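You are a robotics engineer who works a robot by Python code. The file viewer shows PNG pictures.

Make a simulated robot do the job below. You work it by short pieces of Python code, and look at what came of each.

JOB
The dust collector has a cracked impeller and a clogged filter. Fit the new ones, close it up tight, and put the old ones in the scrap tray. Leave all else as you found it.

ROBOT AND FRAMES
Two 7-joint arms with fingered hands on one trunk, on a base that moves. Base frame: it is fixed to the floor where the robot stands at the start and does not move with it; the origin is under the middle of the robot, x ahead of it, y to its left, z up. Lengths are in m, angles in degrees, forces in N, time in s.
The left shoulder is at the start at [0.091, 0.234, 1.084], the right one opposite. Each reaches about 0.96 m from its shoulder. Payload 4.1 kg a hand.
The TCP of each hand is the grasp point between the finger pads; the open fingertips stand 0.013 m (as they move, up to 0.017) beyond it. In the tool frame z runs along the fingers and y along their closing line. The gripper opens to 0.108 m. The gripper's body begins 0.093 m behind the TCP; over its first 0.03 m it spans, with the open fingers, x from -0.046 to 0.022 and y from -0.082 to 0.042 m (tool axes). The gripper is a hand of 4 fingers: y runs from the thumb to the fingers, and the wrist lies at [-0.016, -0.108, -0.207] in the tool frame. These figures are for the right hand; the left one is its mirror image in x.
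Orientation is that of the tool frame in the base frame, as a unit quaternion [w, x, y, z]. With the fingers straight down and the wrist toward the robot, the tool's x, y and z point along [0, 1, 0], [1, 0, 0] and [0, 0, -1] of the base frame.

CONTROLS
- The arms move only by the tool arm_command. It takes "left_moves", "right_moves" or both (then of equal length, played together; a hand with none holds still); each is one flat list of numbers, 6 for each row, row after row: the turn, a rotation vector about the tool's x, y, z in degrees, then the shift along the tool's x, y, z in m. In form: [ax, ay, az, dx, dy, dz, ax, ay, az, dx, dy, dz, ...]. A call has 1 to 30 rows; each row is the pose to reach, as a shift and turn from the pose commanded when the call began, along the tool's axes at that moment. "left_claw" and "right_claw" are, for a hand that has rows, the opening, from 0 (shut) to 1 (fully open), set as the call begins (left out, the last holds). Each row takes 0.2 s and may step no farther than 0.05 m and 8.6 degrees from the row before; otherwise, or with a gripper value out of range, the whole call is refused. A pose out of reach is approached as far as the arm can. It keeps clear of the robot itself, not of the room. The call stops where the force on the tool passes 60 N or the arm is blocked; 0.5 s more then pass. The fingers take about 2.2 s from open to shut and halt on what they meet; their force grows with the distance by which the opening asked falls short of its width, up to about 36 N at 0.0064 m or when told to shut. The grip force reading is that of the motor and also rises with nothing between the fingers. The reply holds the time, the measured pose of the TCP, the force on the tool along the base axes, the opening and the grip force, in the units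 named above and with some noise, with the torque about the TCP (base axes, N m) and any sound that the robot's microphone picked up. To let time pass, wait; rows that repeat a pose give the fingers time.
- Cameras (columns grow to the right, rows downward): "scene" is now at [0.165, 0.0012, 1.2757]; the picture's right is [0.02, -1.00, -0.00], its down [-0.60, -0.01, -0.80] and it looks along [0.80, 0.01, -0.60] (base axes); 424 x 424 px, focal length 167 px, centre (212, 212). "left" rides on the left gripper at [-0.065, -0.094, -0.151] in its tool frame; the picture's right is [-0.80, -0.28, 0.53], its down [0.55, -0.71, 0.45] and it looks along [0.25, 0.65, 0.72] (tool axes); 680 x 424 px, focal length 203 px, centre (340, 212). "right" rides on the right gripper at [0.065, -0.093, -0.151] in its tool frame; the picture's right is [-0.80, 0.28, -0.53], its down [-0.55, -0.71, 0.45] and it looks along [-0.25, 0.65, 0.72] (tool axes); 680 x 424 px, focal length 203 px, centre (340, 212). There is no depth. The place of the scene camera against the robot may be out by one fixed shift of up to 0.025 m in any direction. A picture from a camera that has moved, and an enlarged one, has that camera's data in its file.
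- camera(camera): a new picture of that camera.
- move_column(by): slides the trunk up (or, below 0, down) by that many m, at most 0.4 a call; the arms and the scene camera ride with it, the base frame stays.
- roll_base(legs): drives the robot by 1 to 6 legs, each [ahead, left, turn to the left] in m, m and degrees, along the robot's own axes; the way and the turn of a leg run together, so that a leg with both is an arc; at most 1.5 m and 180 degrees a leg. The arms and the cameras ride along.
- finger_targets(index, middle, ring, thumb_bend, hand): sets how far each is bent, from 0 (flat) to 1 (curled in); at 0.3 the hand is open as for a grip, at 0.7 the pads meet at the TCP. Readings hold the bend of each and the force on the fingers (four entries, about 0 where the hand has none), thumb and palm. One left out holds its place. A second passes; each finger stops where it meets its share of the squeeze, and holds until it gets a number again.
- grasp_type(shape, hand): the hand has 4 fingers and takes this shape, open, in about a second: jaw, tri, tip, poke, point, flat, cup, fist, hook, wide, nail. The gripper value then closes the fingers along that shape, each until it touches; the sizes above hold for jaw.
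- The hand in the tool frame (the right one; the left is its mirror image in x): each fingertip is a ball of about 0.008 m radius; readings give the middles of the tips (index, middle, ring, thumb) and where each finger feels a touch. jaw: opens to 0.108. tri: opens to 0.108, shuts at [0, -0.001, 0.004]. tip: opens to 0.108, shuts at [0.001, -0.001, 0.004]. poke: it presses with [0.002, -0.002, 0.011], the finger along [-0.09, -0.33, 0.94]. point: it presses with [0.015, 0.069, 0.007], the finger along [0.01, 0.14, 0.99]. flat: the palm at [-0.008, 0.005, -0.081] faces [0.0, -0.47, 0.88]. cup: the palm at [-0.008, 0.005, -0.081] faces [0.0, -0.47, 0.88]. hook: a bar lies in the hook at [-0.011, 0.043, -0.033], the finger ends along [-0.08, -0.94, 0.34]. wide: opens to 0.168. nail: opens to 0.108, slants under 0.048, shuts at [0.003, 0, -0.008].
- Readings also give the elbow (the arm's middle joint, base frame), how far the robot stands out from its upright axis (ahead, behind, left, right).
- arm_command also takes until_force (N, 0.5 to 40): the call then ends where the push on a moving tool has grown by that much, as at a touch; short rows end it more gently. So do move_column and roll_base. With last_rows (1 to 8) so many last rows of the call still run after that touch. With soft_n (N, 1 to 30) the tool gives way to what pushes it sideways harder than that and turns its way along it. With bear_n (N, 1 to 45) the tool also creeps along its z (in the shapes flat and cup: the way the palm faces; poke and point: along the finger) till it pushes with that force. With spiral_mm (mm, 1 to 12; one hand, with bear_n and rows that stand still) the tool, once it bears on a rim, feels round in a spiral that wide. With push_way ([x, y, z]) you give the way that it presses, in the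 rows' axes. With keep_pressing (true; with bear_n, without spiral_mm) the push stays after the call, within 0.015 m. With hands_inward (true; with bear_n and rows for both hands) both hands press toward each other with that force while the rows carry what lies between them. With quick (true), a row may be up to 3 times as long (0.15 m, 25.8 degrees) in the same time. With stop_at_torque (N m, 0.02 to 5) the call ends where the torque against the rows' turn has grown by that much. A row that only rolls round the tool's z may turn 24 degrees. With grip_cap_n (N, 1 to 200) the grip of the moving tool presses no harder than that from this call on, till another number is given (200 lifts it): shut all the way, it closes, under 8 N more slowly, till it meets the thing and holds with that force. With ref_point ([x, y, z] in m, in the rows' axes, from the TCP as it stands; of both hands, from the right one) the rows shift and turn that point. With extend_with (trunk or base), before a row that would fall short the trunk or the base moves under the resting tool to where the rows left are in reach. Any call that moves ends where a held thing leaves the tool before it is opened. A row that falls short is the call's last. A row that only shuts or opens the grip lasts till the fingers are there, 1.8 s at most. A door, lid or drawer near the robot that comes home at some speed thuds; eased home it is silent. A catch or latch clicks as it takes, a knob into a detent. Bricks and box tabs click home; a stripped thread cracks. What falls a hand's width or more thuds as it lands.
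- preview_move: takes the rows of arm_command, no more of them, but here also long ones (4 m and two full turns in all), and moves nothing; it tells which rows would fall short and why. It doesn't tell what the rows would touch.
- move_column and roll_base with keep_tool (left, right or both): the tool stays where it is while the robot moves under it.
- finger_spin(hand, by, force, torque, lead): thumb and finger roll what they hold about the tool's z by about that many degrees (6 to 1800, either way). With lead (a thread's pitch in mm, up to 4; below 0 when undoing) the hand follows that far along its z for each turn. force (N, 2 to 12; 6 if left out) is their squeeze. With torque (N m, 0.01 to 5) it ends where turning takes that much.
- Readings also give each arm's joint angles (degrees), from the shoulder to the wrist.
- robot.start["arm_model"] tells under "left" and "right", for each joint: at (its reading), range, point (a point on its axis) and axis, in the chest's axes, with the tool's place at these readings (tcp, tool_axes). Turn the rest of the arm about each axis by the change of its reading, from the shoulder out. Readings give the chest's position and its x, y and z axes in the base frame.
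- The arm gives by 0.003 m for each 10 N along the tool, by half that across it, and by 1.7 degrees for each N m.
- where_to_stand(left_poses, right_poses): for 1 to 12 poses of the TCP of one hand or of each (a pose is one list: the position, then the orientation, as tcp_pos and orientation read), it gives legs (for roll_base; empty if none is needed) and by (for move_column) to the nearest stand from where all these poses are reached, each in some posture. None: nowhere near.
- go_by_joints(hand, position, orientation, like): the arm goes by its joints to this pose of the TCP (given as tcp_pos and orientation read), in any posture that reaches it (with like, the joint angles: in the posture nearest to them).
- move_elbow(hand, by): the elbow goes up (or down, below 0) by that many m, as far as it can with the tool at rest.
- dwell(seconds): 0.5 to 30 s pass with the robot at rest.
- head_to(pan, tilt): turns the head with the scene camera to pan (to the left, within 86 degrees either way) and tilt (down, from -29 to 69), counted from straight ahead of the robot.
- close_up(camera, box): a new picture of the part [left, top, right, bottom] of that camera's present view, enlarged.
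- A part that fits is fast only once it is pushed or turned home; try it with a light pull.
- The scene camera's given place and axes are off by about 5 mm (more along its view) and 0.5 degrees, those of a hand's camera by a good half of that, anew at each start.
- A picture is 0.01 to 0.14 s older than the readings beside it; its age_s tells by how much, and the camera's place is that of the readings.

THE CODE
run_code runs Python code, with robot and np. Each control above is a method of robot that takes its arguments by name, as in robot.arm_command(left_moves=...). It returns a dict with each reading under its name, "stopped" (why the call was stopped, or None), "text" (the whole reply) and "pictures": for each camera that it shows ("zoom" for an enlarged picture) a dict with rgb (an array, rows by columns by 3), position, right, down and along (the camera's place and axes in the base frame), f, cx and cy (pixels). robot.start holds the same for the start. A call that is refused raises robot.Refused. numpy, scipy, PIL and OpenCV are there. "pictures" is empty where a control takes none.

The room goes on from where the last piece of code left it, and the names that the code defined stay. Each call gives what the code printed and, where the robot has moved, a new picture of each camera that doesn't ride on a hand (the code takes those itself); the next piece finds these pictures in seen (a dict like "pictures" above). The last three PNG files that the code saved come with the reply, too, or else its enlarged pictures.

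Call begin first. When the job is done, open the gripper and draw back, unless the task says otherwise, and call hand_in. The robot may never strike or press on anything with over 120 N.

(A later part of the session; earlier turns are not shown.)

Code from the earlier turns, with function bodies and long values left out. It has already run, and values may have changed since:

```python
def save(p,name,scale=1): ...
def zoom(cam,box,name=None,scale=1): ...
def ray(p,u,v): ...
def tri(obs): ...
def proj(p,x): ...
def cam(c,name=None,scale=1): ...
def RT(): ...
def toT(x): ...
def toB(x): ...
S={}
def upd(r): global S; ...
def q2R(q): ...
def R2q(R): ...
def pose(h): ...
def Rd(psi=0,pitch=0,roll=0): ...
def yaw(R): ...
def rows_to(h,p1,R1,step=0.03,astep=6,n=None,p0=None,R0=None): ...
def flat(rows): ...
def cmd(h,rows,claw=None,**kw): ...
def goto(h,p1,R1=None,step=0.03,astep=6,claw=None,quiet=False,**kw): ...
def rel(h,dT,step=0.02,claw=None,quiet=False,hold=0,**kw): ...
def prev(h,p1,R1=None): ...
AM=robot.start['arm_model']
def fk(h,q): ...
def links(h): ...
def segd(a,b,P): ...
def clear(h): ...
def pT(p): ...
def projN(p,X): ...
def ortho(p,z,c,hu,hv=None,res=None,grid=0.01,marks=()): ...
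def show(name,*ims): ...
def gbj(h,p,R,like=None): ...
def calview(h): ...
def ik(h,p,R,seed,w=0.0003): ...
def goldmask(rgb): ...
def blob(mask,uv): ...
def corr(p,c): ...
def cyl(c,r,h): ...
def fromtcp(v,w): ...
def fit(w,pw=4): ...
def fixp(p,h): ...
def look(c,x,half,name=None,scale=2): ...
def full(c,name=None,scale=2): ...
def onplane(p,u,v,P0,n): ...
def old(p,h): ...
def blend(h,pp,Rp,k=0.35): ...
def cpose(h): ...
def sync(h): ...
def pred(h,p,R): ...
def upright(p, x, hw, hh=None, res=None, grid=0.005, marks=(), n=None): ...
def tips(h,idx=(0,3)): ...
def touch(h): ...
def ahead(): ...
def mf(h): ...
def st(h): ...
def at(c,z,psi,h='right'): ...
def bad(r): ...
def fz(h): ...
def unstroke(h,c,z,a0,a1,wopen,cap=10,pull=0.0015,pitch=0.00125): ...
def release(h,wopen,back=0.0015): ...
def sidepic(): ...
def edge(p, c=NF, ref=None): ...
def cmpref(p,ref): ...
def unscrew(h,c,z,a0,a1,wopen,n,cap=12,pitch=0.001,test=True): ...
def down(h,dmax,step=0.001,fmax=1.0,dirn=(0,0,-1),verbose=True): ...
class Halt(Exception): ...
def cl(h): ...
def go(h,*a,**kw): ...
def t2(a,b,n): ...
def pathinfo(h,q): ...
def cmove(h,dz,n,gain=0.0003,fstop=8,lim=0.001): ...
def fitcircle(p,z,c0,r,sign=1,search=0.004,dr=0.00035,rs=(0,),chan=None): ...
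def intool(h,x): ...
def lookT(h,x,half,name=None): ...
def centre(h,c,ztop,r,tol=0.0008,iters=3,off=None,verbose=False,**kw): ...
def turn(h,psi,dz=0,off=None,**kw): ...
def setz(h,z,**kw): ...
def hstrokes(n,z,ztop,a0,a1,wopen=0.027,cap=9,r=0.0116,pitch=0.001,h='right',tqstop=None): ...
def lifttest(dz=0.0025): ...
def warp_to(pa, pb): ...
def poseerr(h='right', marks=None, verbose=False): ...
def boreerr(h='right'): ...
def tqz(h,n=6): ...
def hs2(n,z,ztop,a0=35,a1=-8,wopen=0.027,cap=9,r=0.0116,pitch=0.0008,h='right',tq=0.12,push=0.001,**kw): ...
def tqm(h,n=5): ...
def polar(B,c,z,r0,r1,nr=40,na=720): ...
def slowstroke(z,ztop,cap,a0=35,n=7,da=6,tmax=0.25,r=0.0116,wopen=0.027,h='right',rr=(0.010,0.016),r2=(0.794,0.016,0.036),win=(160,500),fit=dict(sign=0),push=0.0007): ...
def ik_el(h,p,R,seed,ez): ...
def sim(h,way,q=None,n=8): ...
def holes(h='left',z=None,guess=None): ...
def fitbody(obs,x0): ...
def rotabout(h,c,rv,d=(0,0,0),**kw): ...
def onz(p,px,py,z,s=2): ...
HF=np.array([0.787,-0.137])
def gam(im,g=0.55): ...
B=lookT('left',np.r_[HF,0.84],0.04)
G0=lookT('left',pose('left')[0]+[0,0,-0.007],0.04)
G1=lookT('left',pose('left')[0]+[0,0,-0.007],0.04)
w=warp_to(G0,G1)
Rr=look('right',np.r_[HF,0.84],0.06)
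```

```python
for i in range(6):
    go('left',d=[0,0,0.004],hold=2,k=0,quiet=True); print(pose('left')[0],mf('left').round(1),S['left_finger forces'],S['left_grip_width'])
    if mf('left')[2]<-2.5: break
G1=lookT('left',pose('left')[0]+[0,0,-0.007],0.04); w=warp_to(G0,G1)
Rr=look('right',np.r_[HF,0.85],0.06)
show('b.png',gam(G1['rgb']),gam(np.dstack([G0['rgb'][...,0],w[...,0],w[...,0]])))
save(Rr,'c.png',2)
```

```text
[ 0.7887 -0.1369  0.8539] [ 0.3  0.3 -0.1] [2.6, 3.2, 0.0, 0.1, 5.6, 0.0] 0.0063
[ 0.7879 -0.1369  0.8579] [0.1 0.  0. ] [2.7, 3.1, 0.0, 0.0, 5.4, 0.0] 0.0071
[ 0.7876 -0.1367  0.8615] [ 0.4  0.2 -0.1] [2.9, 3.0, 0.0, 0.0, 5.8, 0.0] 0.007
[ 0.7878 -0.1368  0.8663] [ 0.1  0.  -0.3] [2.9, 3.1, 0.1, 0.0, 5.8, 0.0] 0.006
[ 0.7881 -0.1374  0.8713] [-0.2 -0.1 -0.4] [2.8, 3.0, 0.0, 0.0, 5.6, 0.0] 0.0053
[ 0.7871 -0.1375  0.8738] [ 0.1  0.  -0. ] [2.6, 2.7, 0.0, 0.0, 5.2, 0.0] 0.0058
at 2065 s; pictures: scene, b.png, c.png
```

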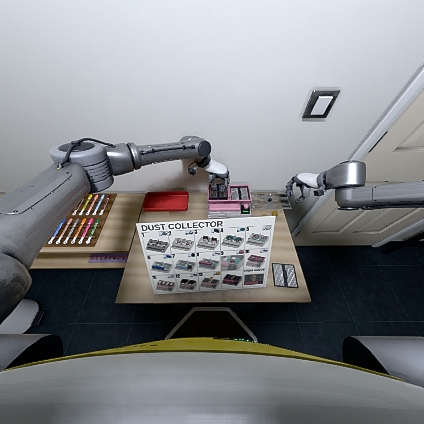

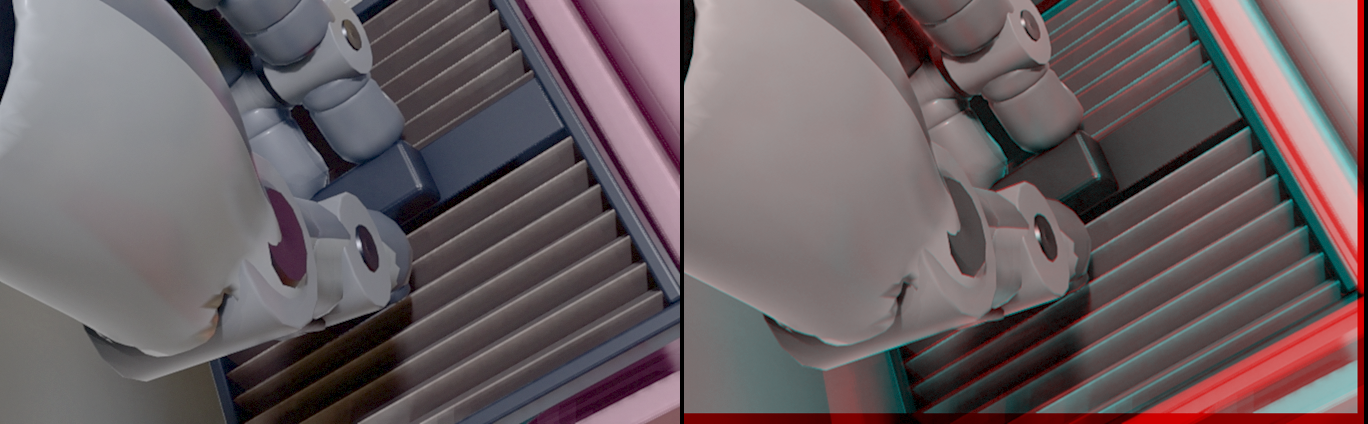

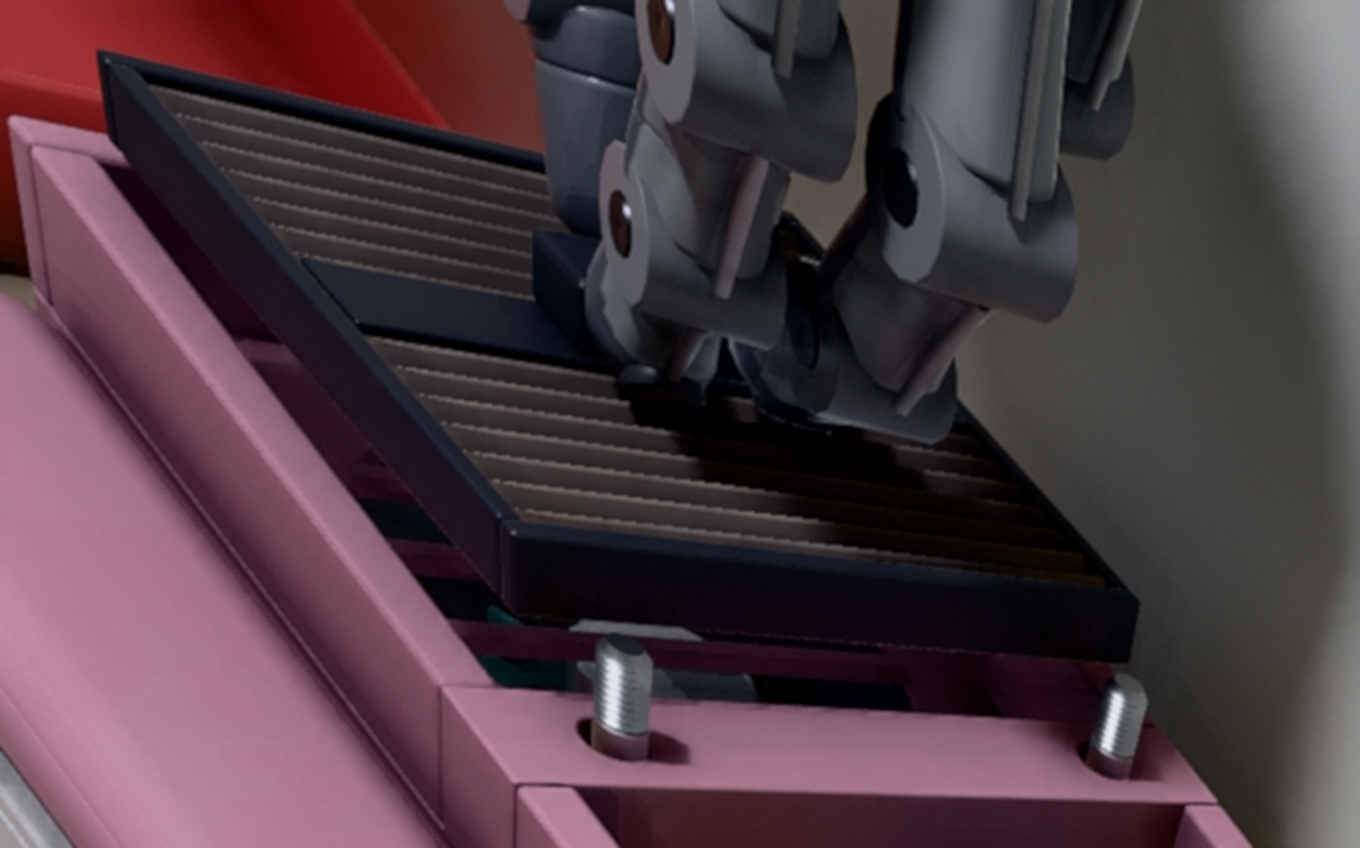

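```python
zt=pose('left')[0][2]-0.0135
for nm,px in (('FL',(97,50)),('FR',(508,520)),('BR',(1139,597))): print(nm,onz(Rr,*px,zt))
print('FR bottom',onz(Rr,510,612,zt-0.012),onz(Rr,510,612,zt-0.011))
go('left',d=[0,0,0.015],step=0.006,hold=0,quiet=True)
PFo=np.array([0.665,0.17])
go('left',np.r_[0.76,-0.02,0.888],Rd(-89.5),step=0.012,hold=0,quiet=True)
go('left',np.r_[PFo,0.83],Rd(-89.5),step=0.012,hold=0,quiet=True); clear('left')
go('left',np.r_[PFo,0.793],Rd(-89.5),step=0.008,hold=2)
hit=down('left',0.012,step=0.001,fmax=1.0)
A=full('left'); save(A,'a.png',2)
```

```text
FL [ 0.7372 -0.1046  0.8603]
FR [ 0.7441 -0.1777  0.8603]
BR [ 0.8306 -0.1781  0.8603]
FR bottom [ 0.7449 -0.1768  0.8483] [ 0.7442 -0.1781  0.8493]
left t=2073.5 p=[0.6715 0.1583 0.8345] yaw=-89.3 z=[-0.006 -0.003] F=[0.8 0.1 0. ] Fm=[0.8 0.1 0. ] Tq=[ 0.03  0.02 -0.01] w=0.0 ff=[0.0, 0.0, 0.0, 0.0, 0.0, 0.1] ahead=0.785
   >> stops so far: 1
   >> stopped in row 19 (left hand): the held thing left the tool; the commanded pose is now the measured one
left q [53.4, 62.9, -74.6, 98.1, 109.7, -44.9, -60.9] elb [0.43 0.43 1.2 ] wr [0.68 0.27 1.04] board d: upper 0.33 fore 0.22 hand 0.21
left t=2075.6 p=[0.664  0.1712 0.7933] yaw=-89.3 z=[ 0.003 -0.004] F=[-0.6 -0.2  0.1] Fm=[-0.1 -0.1 -0.2] Tq=[0.04 0.02 0.03] w=0.0 ff=[0.0, 0.0, 0.2, 0.0, 0.0, 0.0] ahead=0.785
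   >> stops so far: 1
down [(0.7894, -0.3), (0.7894, -0.1), (0.7875, -0.2), (0.7879, -0.2), (0.7864, 0.1), (0.7854, -0.0), (0.7845, 0.1), (0.7832, 1.3)] cmd [0.6647 0.1704 0.7831] hit True
left t=2088.7 p=[0.6644 0.1701 0.7832] yaw=-89.3 z=[ 0.003 -0.004] F=[-0.8 -0.7  1.6] Fm=[0.  0.3 1.4] Tq=[-0.01 -0.02  0.  ] w=0.0 ff=[0.0, 0.0, 0.0, 0.0, 0.1, 0.0] ahead=0.785
   >> stops so far: 1
at 2089 s; pictures: scene, a.png
```

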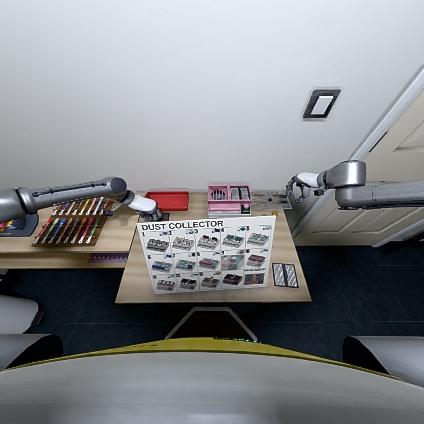

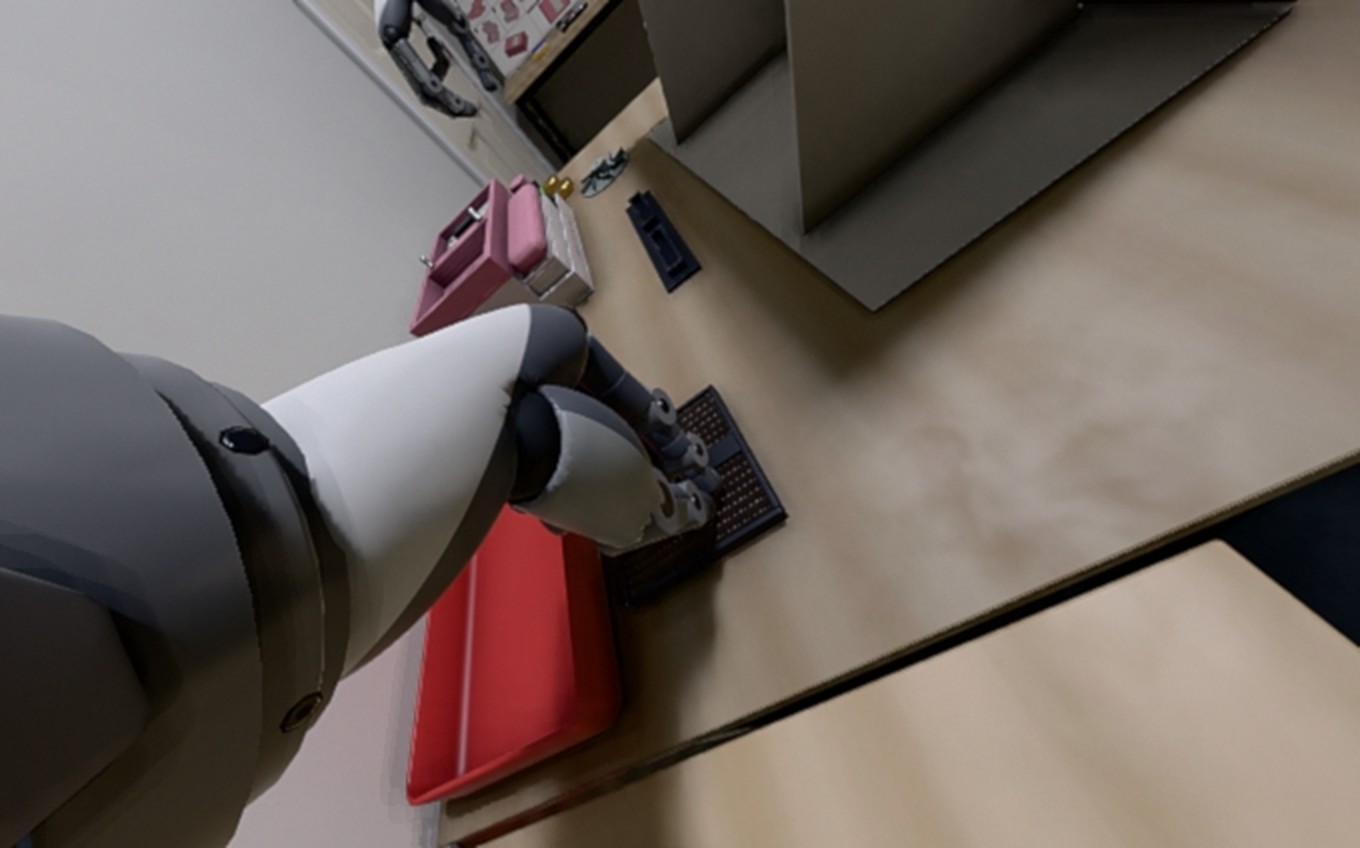

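```python
go('left',d=[0,0,0.05],step=0.01,hold=1,k=0,quiet=True)
upd(robot.grasp_type(shape='nail',hand='left'))
go('left',claw=0.022/0.108,hold=3); print(S['left_fingertips'])
B=lookT('left',np.r_[0.67,0.15,0.772],0.08)
show('b.png',gam(B['rgb']),gam(ortho(B,0.771,[0.67,0.15],0.08)))
```

```text
left t=2094.2 p=[0.6644 0.1687 0.8331] yaw=-89.3 z=[ 0.003 -0.004] F=[-0.6 -0.7 -0.8] Fm=[-0.1 -0.  -0.1] Tq=[ 0.02  0.   -0.01] w=0.0224 ff=[0.0, 0.0, 0.0, 0.0, 0.0, 0.1] ahead=0.785
   >> stops so far: 1
[[-0.0015, 0.0178, -0.0084], [0.0087, -0.0041, -0.0514], [0.0267, -0.007, -0.0603], [0.0002, -0.0204, -0.0095]]
at 2094 s; pictures: scene, b.png
```

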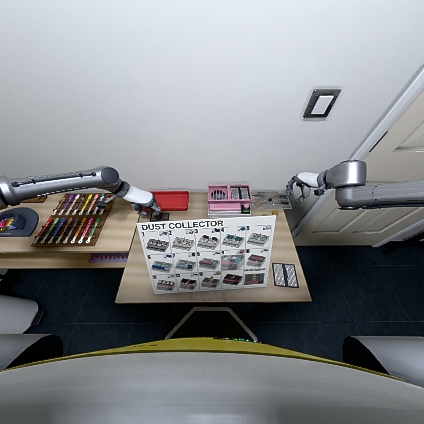

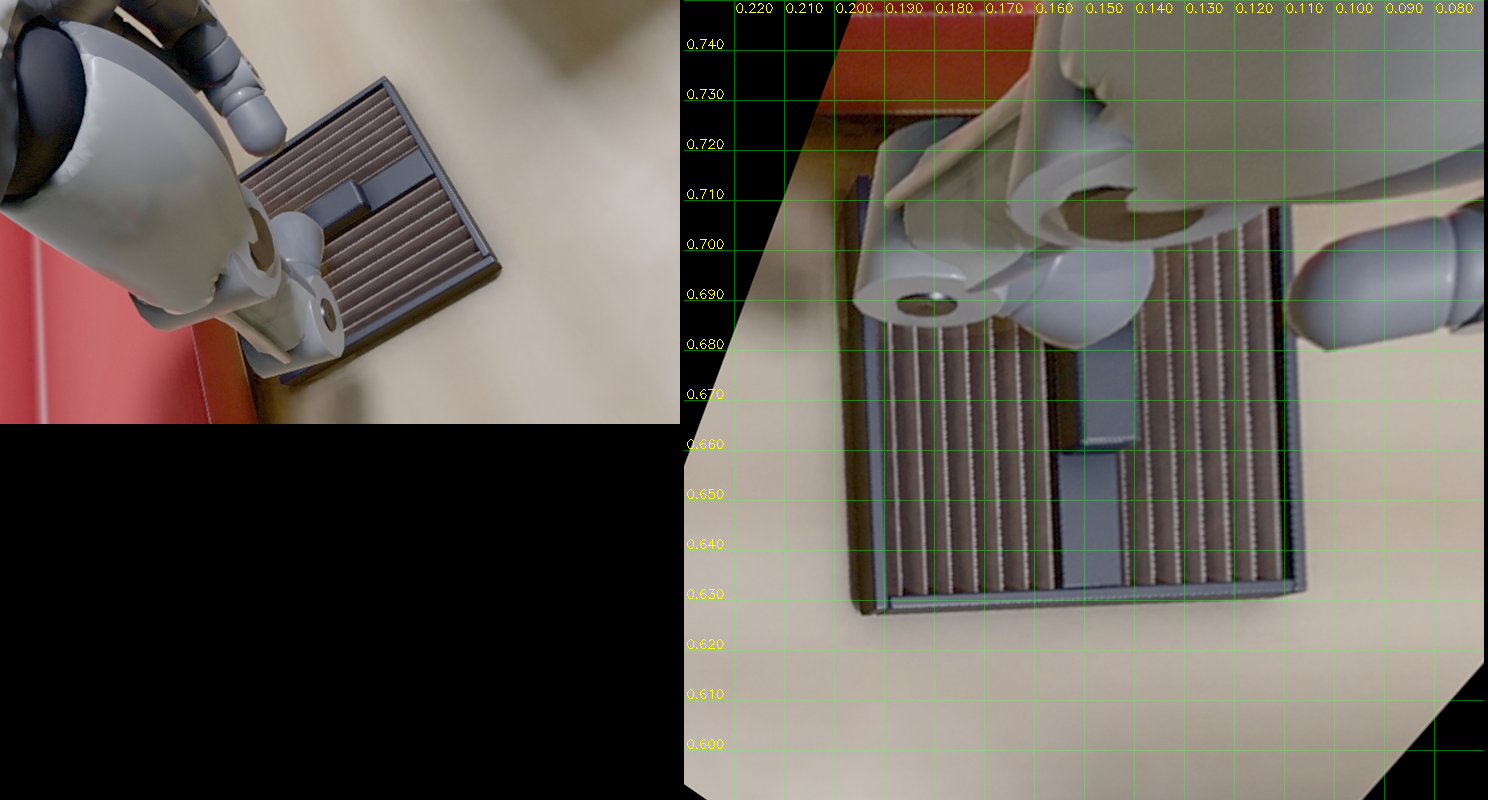

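```python
PFo=np.array([0.673,0.151])
go('left',np.r_[PFo+[0.0005,-0.001],0.795],Rd(-87.5),step=0.01,hold=3,claw=0.021/0.108)
B=lookT('left',np.r_[PFo,0.775],0.05)
go('left',d=[0,0,-0.014],step=0.005,hold=1,k=0,quiet=True)
hit=down('left',0.012,step=0.001,fmax=1.5)
B2=lookT('left',np.r_[PFo,0.775],0.035)
show('b.png',gam(ortho(B,0.7785,PFo,0.035,marks=[np.r_[x[:2],0.008] for x in tips('left',(0,3))])),gam(B2['rgb']))
```

```text
left t=2095.9 p=[0.6756 0.1501 0.7954] yaw=-87.8 z=[0.    0.002] F=[-0.2 -0.8 -0.9] Fm=[-0.1  0.3 -0.1] Tq=[-0.02  0.    0.  ] w=0.0212 ff=[0.0, 0.0, 0.1, 0.1, 0.0, 0.0] ahead=0.785
   >> stops so far: 1
down [(0.7768, 0.1), (0.7742, 0.3), (0.7737, 0.4), (0.7722, 0.3), (0.7717, 0.1), (0.771, 0.6), (0.7705, 1.3), (0.7709, 4.0)] cmd [0.6742 0.15   0.7691] hit True
left t=2106.4 p=[0.6725 0.1498 0.7709] yaw=-87.8 z=[-0.002  0.   ] F=[-0.2 -1.   4.3] Fm=[-0.8 -0.9  4. ] Tq=[-0.08  0.    0.03] w=0.0211 ff=[4.8, 0.0, 0.0, 0.0, 0.1, 0.1] ahead=0.785
    touch [[-0.0051, 0.0139, 0.0014], None, None, None]
   >> stops so far: 1
at 2106 s; pictures: scene, b.png
```

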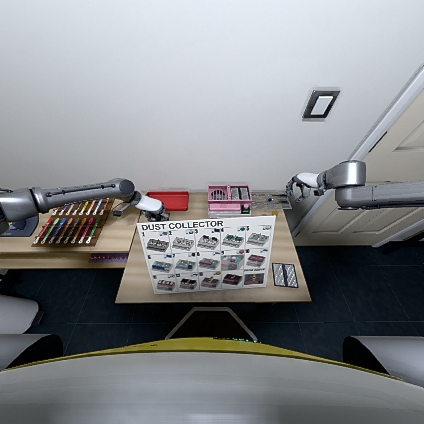

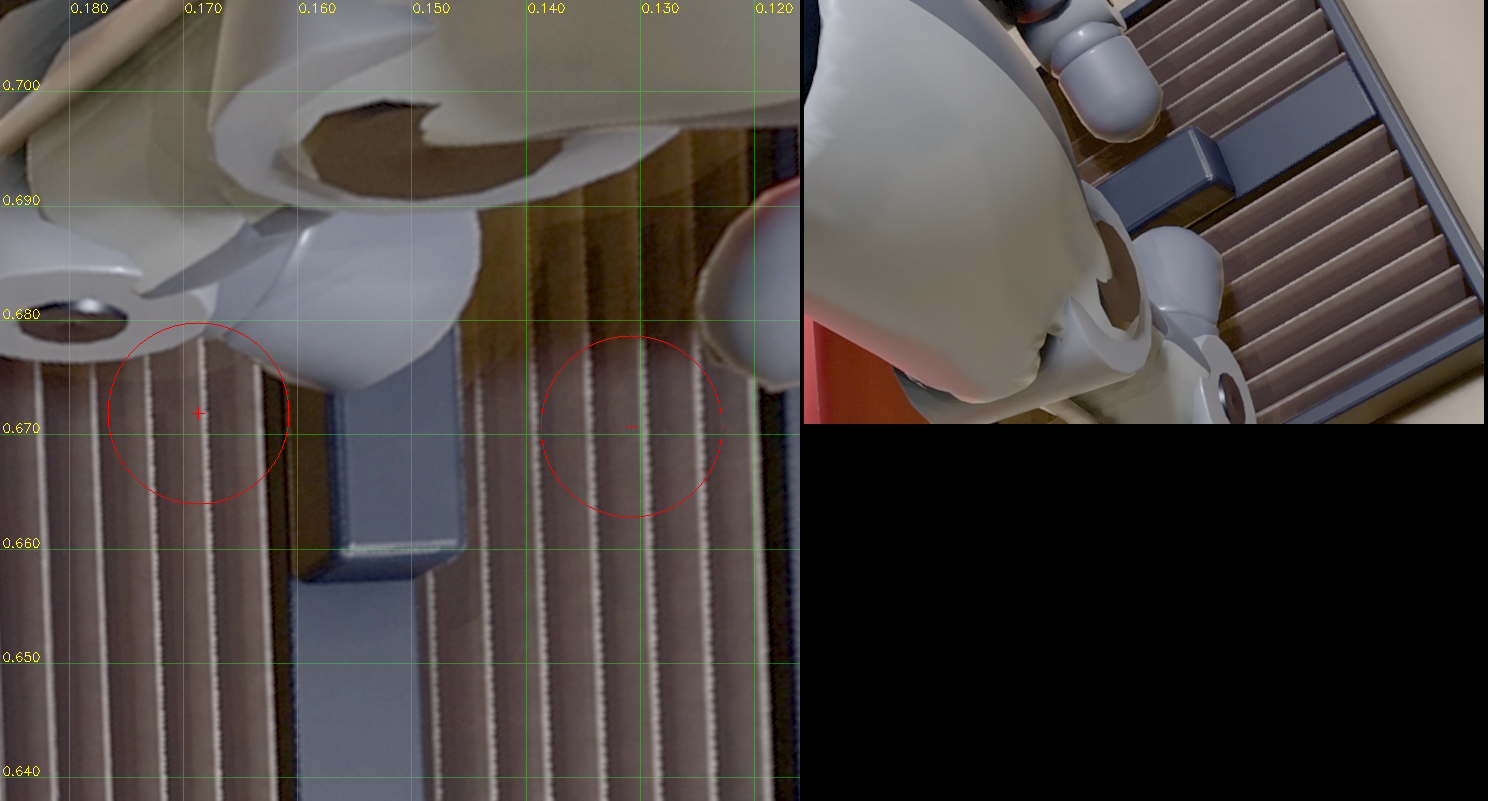

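```python
go('left',claw=0,hold=5,grip_cap_n=6,bear_n=3,k=0); print(S['left_fingertips'])
G0=lookT('left',pose('left')[0]+[0,0,0.005],0.04)
go('left',d=[0,0,0.012],step=0.004,hold=3,k=0)
ims=[]
for i in range(3):
    G1=lookT('left',pose('left')[0]+[0,0,0.005],0.04); w=warp_to(G0,G1); ims.append(gam(np.dstack([G0['rgb'][...,0],w[...,0],w[...,0]])))
    if i<2: upd(robot.dwell(seconds=20)); st('left')
show('b.png',gam(G1['rgb']),ims[0]); show('c.png',ims[1],ims[2])
```

```text
left t=2108.5 p=[0.6743 0.1494 0.7694] yaw=-87.8 z=[-0.002  0.002] F=[0.1 0.2 2.6] Fm=[0.2 0.  2.5] Tq=[-0.04 -0.02 -0.01] w=0.01 ff=[6.5, 0.1, 0.0, 0.0, 5.0, 0.0] ahead=0.785
    touch [[-0.0055, 0.0063, -0.0055], None, None, [-0.0012, -0.0059, -0.0095]]
   >> stops so far: 1
[[-0.0033, 0.0112, -0.0085], [0.0088, -0.004, -0.0617], [0.0268, -0.0058, -0.0702], [-0.0008, -0.0139, -0.0093]]
left t=2110.1 p=[0.6745 0.1496 0.7804] yaw=-87.8 z=[-0.002  0.002] F=[ 0.3  0.5 -1.4] Fm=[ 0.1 -0.  -0.4] Tq=[-0.04 -0.04 -0.03] w=0.0096 ff=[4.3, 0.0, 0.1, 0.0, 4.1, 0.1] ahead=0.785
    touch [[-0.003, 0.0066, -0.0082], None, None, [-0.0019, -0.0063, -0.0095]]
   >> stops so far: 1
left t=2130.1 p=[0.6744 0.1495 0.7803] yaw=-87.8 z=[-0.002  0.002] F=[-0.6 -1.  -0.2] Fm=[ 0.  -0.1 -0.3] Tq=[ 0.02  0.01 -0.02] w=0.0075 ff=[5.5, 0.0, 0.0, 0.0, 5.5, 0.0] ahead=0.785
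    touch [[-0.0032, 0.0058, -0.007], None, None, [-0.0015, -0.0057, -0.0077]]
   >> stops so far: 1
left t=2150.1 p=[0.6744 0.1495 0.7803] yaw=-87.8 z=[-0.002  0.002] F=[-0.1 -0.6 -0.8] Fm=[-0.   0.1 -0.3] Tq=[-0.02  0.01  0.  ] w=0.0071 ff=[5.2, 0.0, 0.1, 0.0, 4.9, 0.0] ahead=0.785
    touch [[-0.0038, 0.0067, -0.0073], None, None, [-0.002, -0.0057, -0.0082]]
   >> stops so far: 1
at 2150 s; pictures: scene, b.png, c.png
```

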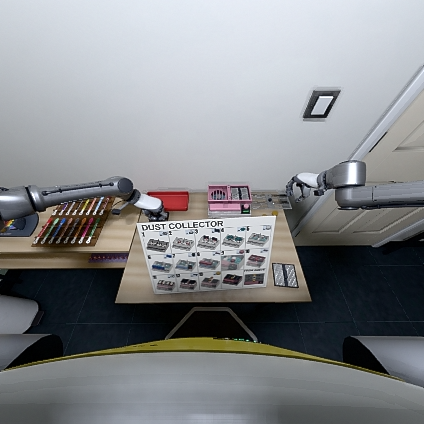

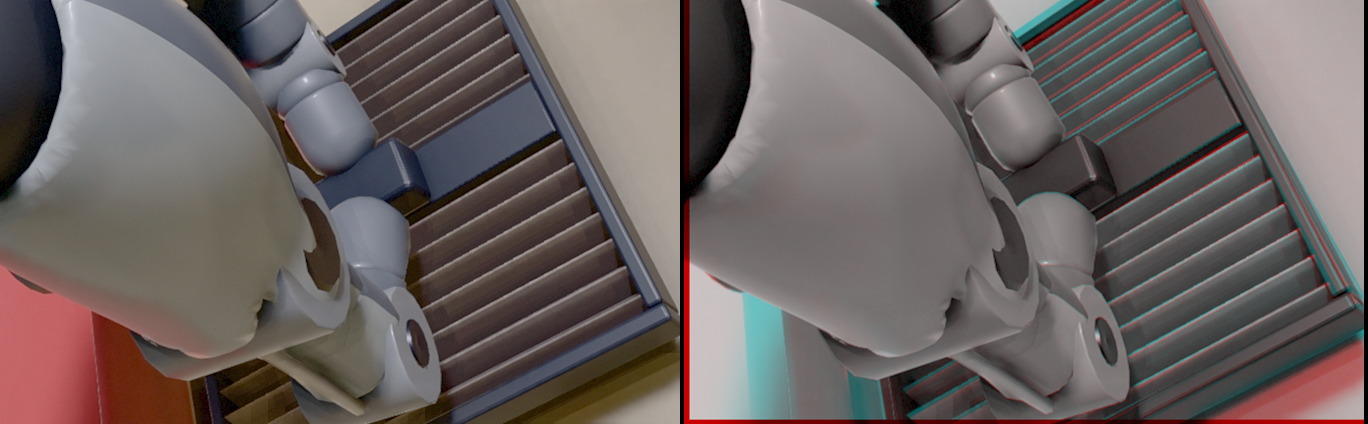

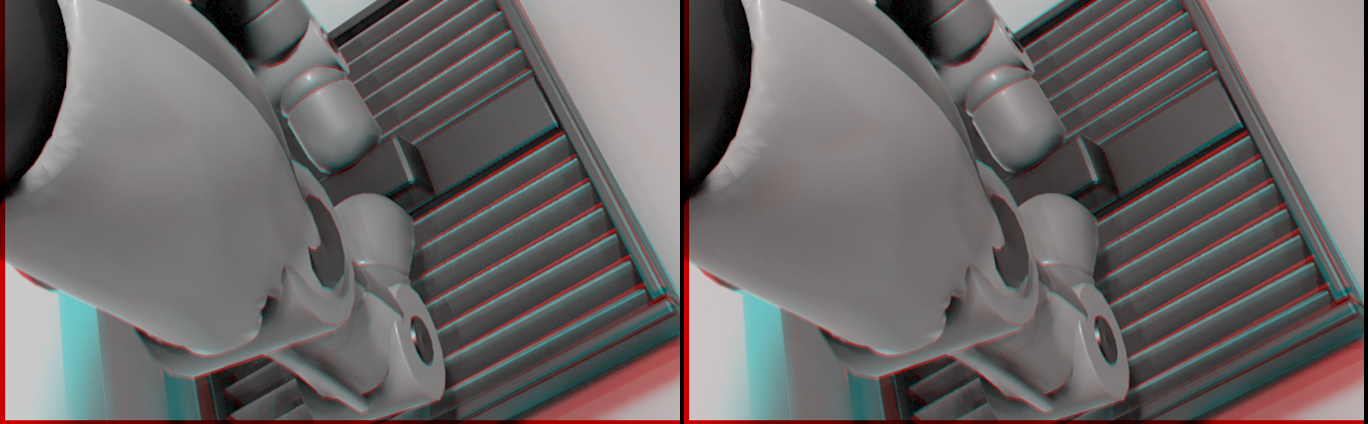

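```python
G2=lookT('left',pose('left')[0]+[0,0,0.005],0.04)
for i in range(4):
    r=go('left',d=[-0.02,0.03,0],step=0.009,hold=0,k=0,quiet=True)
    if r['stopped']: break
    r=go('left',d=[0.02,-0.03,0],step=0.009,hold=0,k=0,quiet=True)
    if r['stopped']: break
    print(S['time'],S['left_grip_width'],S['left_finger forces'],touch('left'))
go('left',hold=3,k=0)
G1=lookT('left',pose('left')[0]+[0,0,0.005],0.04); w=warp_to(G2,G1); w0=warp_to(G0,G1)
show('b.png',gam(np.dstack([G2['rgb'][...,0],w[...,0],w[...,0]])),gam(np.dstack([G0['rgb'][...,0],w0[...,0],w0[...,0]])))
```

```text
2153.1 0.0071 [5.1, 0.1, 0.0, 0.1, 5.1, 0.0] [[-0.0025, 0.0061, -0.0069], None, None, [-0.0022, -0.0059, -0.0083]]
2156.1 0.0071 [5.1, 0.1, 0.0, 0.1, 5.0, 0.0] [[-0.0024, 0.0056, -0.0072], None, None, [-0.0021, -0.0062, -0.0077]]
2159.1 0.0071 [5.1, 0.0, 0.1, 0.0, 5.0, 0.0] [[-0.0027, 0.0063, -0.0071], None, None, [-0.0023, -0.0057, -0.0066]]
2162.1 0.0071 [5.0, 0.0, 0.1, 0.0, 5.0, 0.0] [[-0.0032, 0.0059, -0.006], None, None, [-0.0028, -0.0065, -0.007]]
left t=2163.4 p=[0.6747 0.1491 0.7796] yaw=-87.8 z=[-0.002  0.002] F=[-0.3  0.9 -0.1] Fm=[-0.1 -0.1 -0.1] Tq=[-0.   -0.01 -0.01] w=0.0076 ff=[5.5, 0.0, 0.1, 0.1, 5.4, 0.0] ahead=0.785
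    touch [[-0.0032, 0.0065, -0.0071], None, None, [-0.0026, -0.006, -0.0075]]
   >> stops so far: 1
at 2163 s; pictures: scene, b.png
```

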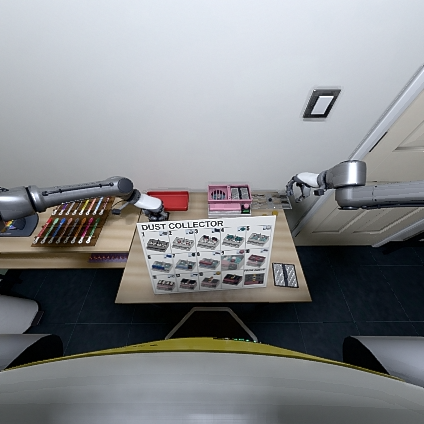

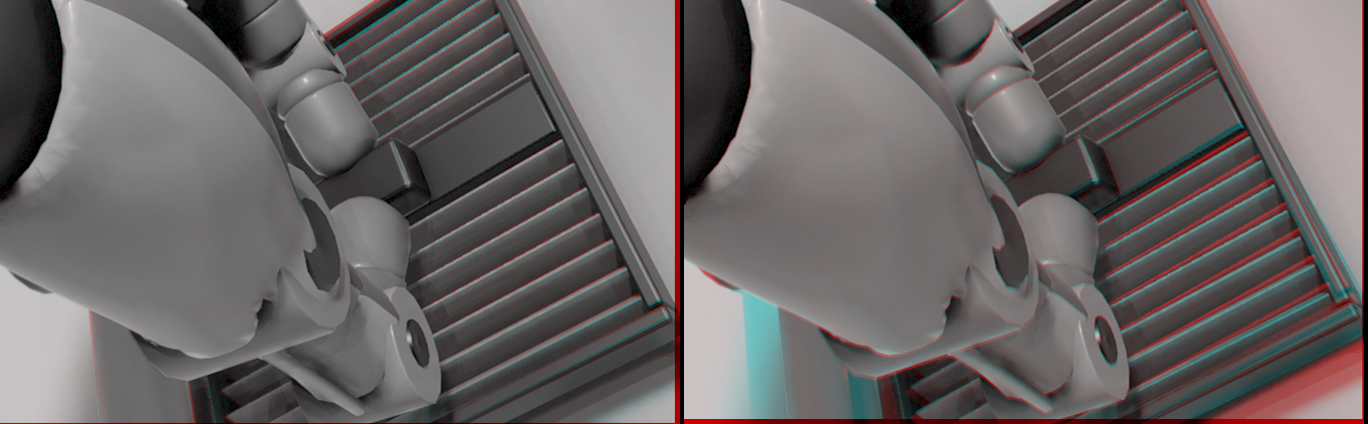

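```python
go('left',d=[0,0,-0.005],step=0.003,hold=1,k=0,quiet=True)
hit=down('left',0.008,step=0.001,fmax=1.0)
go('left',claw=0.021/0.108,hold=2,k=0,quiet=True)
go('left',d=[0,0,0.03],step=0.008,hold=1,k=0)
B=lookT('left',np.r_[PFo,0.772],0.06)
go('left',d=[0,0,0.12],hold=0,quiet=True)
go('left',np.r_[0.76,0.06,0.95],Rd(-75,-12),hold=3); clear('left')
L=look('left',np.r_[0.787,-0.14,0.83],0.07)
show('b.png',gam(ortho(B,0.771,PFo,0.06,res=0.0002)),L['rgb'])
clear('right')
PN=np.array([0.42,-0.39])
q=sim('right',[1.2,(0.60,-0.42,0.90,25),1.15,(0.60,-0.42,0.90,90),(0.42,-0.39,0.85,90),(0.42,-0.39,0.77,90),(0.60,-0.39,0.80,90),(0.70,-0.35,0.87,90),(0.787,-0.137,0.87,90),(0.787,-0.137,0.832,90)])
print(np.array(AM['right']['range']).T)
```

```text
down [(0.7759, -0.6), (0.7753, -0.5), (0.7733, -0.0), (0.7726, -0.3), (0.7712, 0.6), (0.7709, 2.1)] cmd [0.6743 0.1494 0.7704] hit True
left t=2172.4 p=[0.6741 0.1494 0.7709] yaw=-87.8 z=[-0.002  0.002] F=[-0.3  1.1  1.5] Fm=[-0.3  0.3  2. ] Tq=[-0.01 -0.01 -0.02] w=0.0079 ff=[6.0, 0.0, 0.0, 0.0, 5.9, 0.1] ahead=0.785
    touch [[-0.0045, 0.006, -0.0059], None, None, [-0.002, -0.0056, -0.0078]]
   >> stops so far: 1
left t=2175.5 p=[0.6733 0.15   0.7992] yaw=-87.8 z=[0.    0.002] F=[-0.7 -0.   0.8] Fm=[-0.7 -0.   0.8] Tq=[ 0.03 -0.04  0.01] w=0.0203 ff=[0.0, 0.0, 0.0, 0.1, 0.1, 0.0] ahead=0.785
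   >> stops so far: 1
left t=2178.5 p=[0.7597 0.0608 0.949 ] yaw=-74.7 z=[ 0.059 -0.199] F=[-0.7  0.2 -0.4] Fm=[ 0.4 -0.3 -0.2] Tq=[ 0.04 -0.    0.03] w=0.0203 ff=[0.1, 0.1, 0.0, 0.0, 0.0, 0.0] ahead=0.810
   >> stops so far: 1
left q [62.2, 59.2, -70.6, 97.8, 110.6, -36.4, -41.0] elb [0.46 0.4  1.23] wr [0.73 0.21 1.13] board d: upper 0.32 fore 0.24 hand 0.24
right q [68.1, 77.1, -107.7, 106.1, 29.4, -16.4, 66.7] elb [ 0.39 -0.66  1.3 ] wr [ 0.62 -0.52  1.1 ] board d: upper 0.41 fore 0.25 hand 0.24
 elbow [ 37.  73. -61. 109.  51. -37.  33.] [ 0.34 -0.68  1.2 ]
(0.6, -0.42, 0.9, 25) [ 22.  79. -56. 129.  31. -41.  49.] err 0.0000 elb [ 0.27 -0.7   1.2 ] board 0.20 jump 3
 elbow [ 12.  72. -40. 130.  37. -50.  38.] [ 0.24 -0.69  1.15]
(0.6, -0.42, 0.9, 90) [ 33.  73. -46. 112. 105. -59. -58.] err 0.0000 elb [ 0.32 -0.68  1.2 ] board 0.21 jump 15
(0.42, -0.39, 0.85, 90) [ 11.  84. -50. 138.  82. -39. -46.] err 0.0000 elb [ 0.22 -0.71  1.22] board 0.22 jump 5
(0.42, -0.39, 0.77, 90) [  9.  75. -55. 128.  77. -38. -51.] err 0.0000 elb [ 0.22 -0.7   1.16] board 0.21 jump 1
(0.6, -0.39, 0.8, 90) [ 30.  63. -52. 105.  96. -54. -60.] err 0.0000 elb [ 0.33 -0.65  1.13] board 0.20 jump 4
(0.7, -0.35, 0.87, 90) [ 44.  56. -51.  94.  99. -63. -57.] err 0.0000 elb [ 0.41 -0.61  1.14] board 0.22 jump 2
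(0.787, -0.137, 0.87, 90) [ 59.  29. -58.  72.  91. -62. -49.] err 0.0000 elb [ 0.52 -0.44  1.13] board 0.14 jump 5
(0.787, -0.137, 0.832, 90) [ 57.  26. -58.  67.  91. -60. -53.] err 0.0000 elb [ 0.52 -0.42  1.11] board 0.12 jump 1
[[ -66.  -23. -147.    2. -164. -115. -172.]
 [ 170.  147.  147.  144.  164.  115.  172.]]
at 2178 s; pictures: scene, b.png
```

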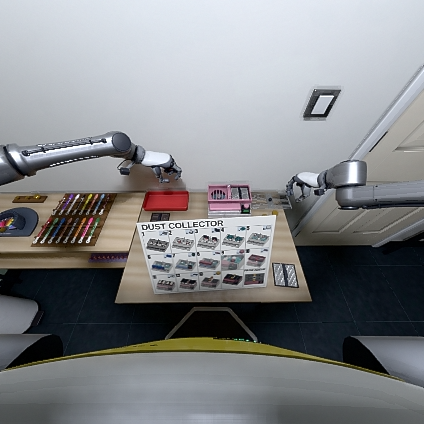

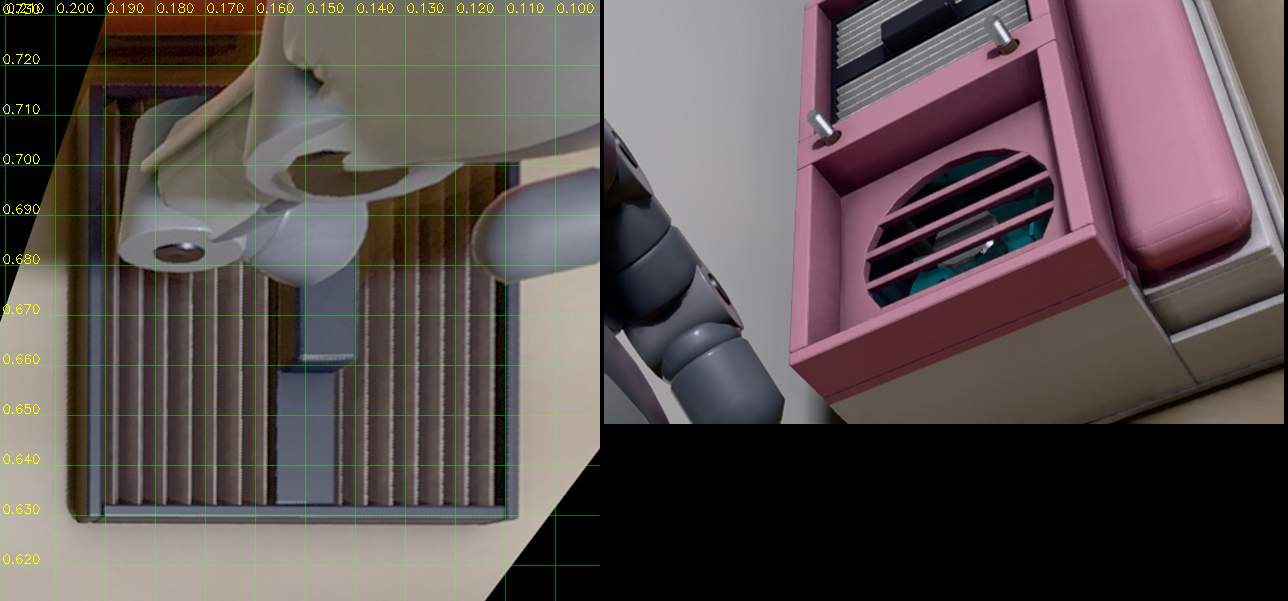

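```python
def elbow_to(h,z):
    e=fk(h,S[h+'_joint angles'])[0][3][2]
    r=upd(robot.move_elbow(hand=h,by=float(z-e))); sync(h); clear(h)
    if r['stopped'] or 'leant' in r['text']: st(h)
sync('right'); elbow_to('right',1.19)
upd(robot.grasp_type(shape='nail',hand='right'))
go('right',np.r_[0.64,-0.43,0.88],Rd(25),claw=0.021/0.108,hold=1,quiet=True); elbow_to('right',1.13)
go('right',np.r_[0.62,-0.43,0.88],Rd(90),astep=5,hold=1,quiet=True); clear('right')
go('right',np.r_[0.43,-0.40,0.84],Rd(90),step=0.02,hold=3); clear('right'); print(S['right_fingertips'])
B=lookT('right',np.r_[PN,0.772],0.08)
show('b.png',B['rgb'],ortho(B,0.771,PN,0.07))
```

```text
right q [35.4, 72.0, -58.4, 108.7, 51.1, -38.0, 30.8] elb [ 0.33 -0.68  1.19] wr [ 0.62 -0.52  1.1 ] board d: upper 0.40 fore 0.25 hand 0.24
right q [16.5, 68.6, -42.2, 121.8, 39.4, -47.9, 33.8] elb [ 0.27 -0.68  1.14] wr [ 0.55 -0.49  1.09] board d: upper 0.41 fore 0.20 hand 0.18
right q [36.1, 72.2, -50.9, 107.1, 106.7, -57.0, -62.6] elb [ 0.34 -0.68  1.2 ] wr [ 0.63 -0.54  1.09] board d: upper 0.40 fore 0.27 hand 0.20
right t=2189.3 p=[ 0.4296 -0.399   0.8399] yaw=89.7 z=[ 0.002 -0.   ] F=[-0.3  0.1 -0.4] Fm=[0.2 0.1 0.2] Tq=[-0.02  0.   -0.03] w=0.022 ff=[0.1, 0.0, 0.0, 0.0, 0.0, 0.0] ahead=0.810
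   >> stops so far: 1
right q [16.3, 85.7, -57.2, 136.4, 84.0, -35.6, -47.9] elb [ 0.23 -0.71  1.23] wr [ 0.44 -0.51  1.05] board d: upper 0.43 fore 0.23 hand 0.10
[[0.0019, 0.0177, -0.0078], [-0.0095, -0.0036, -0.0508], [-0.0269, -0.0084, -0.0604], [0.0002, -0.0193, -0.0093]]
at 2189 s; pictures: scene, b.png
```

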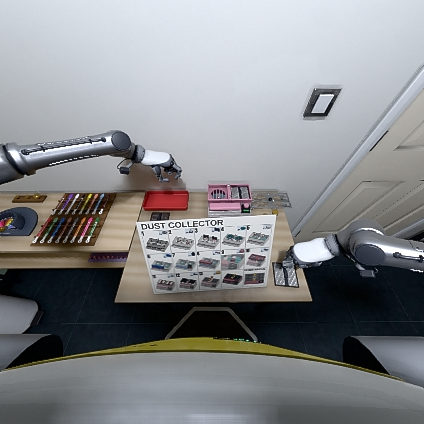

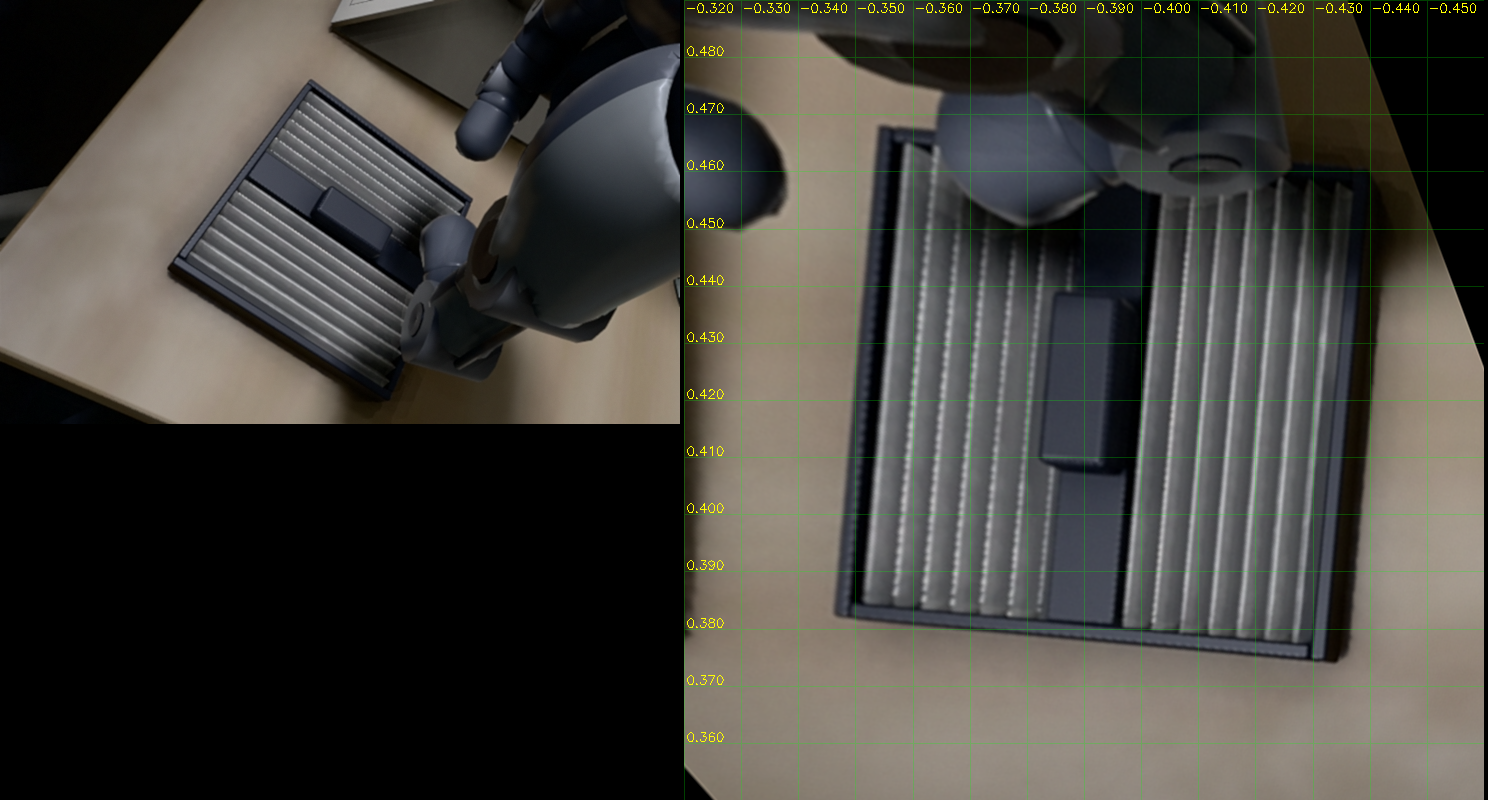

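```python
PN=np.array([0.4213,-0.393])
go('right',np.r_[PN+[0.0018,0.0],0.79],Rd(83),step=0.01,hold=3)
B=lookT('right',np.r_[PN,0.775],0.05)
show('b.png',gam(ortho(B,0.7785,PN,0.035,marks=[np.r_[x[:2],0.008] for x in tips('right',(0,3))]+[pose('right')[0][:2]]),0.7),gam(ortho(B,0.771,PN,0.05),0.7))
```

```text
right t=2191.2 p=[ 0.4214 -0.3924  0.7893] yaw=83.3 z=[-0.005 -0.003] F=[-0.8 -0.3  0.2] Fm=[ 0.5 -0.  -0.6] Tq=[ 0.02 -0.    0.01] w=0.022 ff=[0.0, 0.0, 0.0, 0.1, 0.1, 0.0] ahead=0.810
   >> stops so far: 1
at 2191 s; pictures: scene, b.png
```

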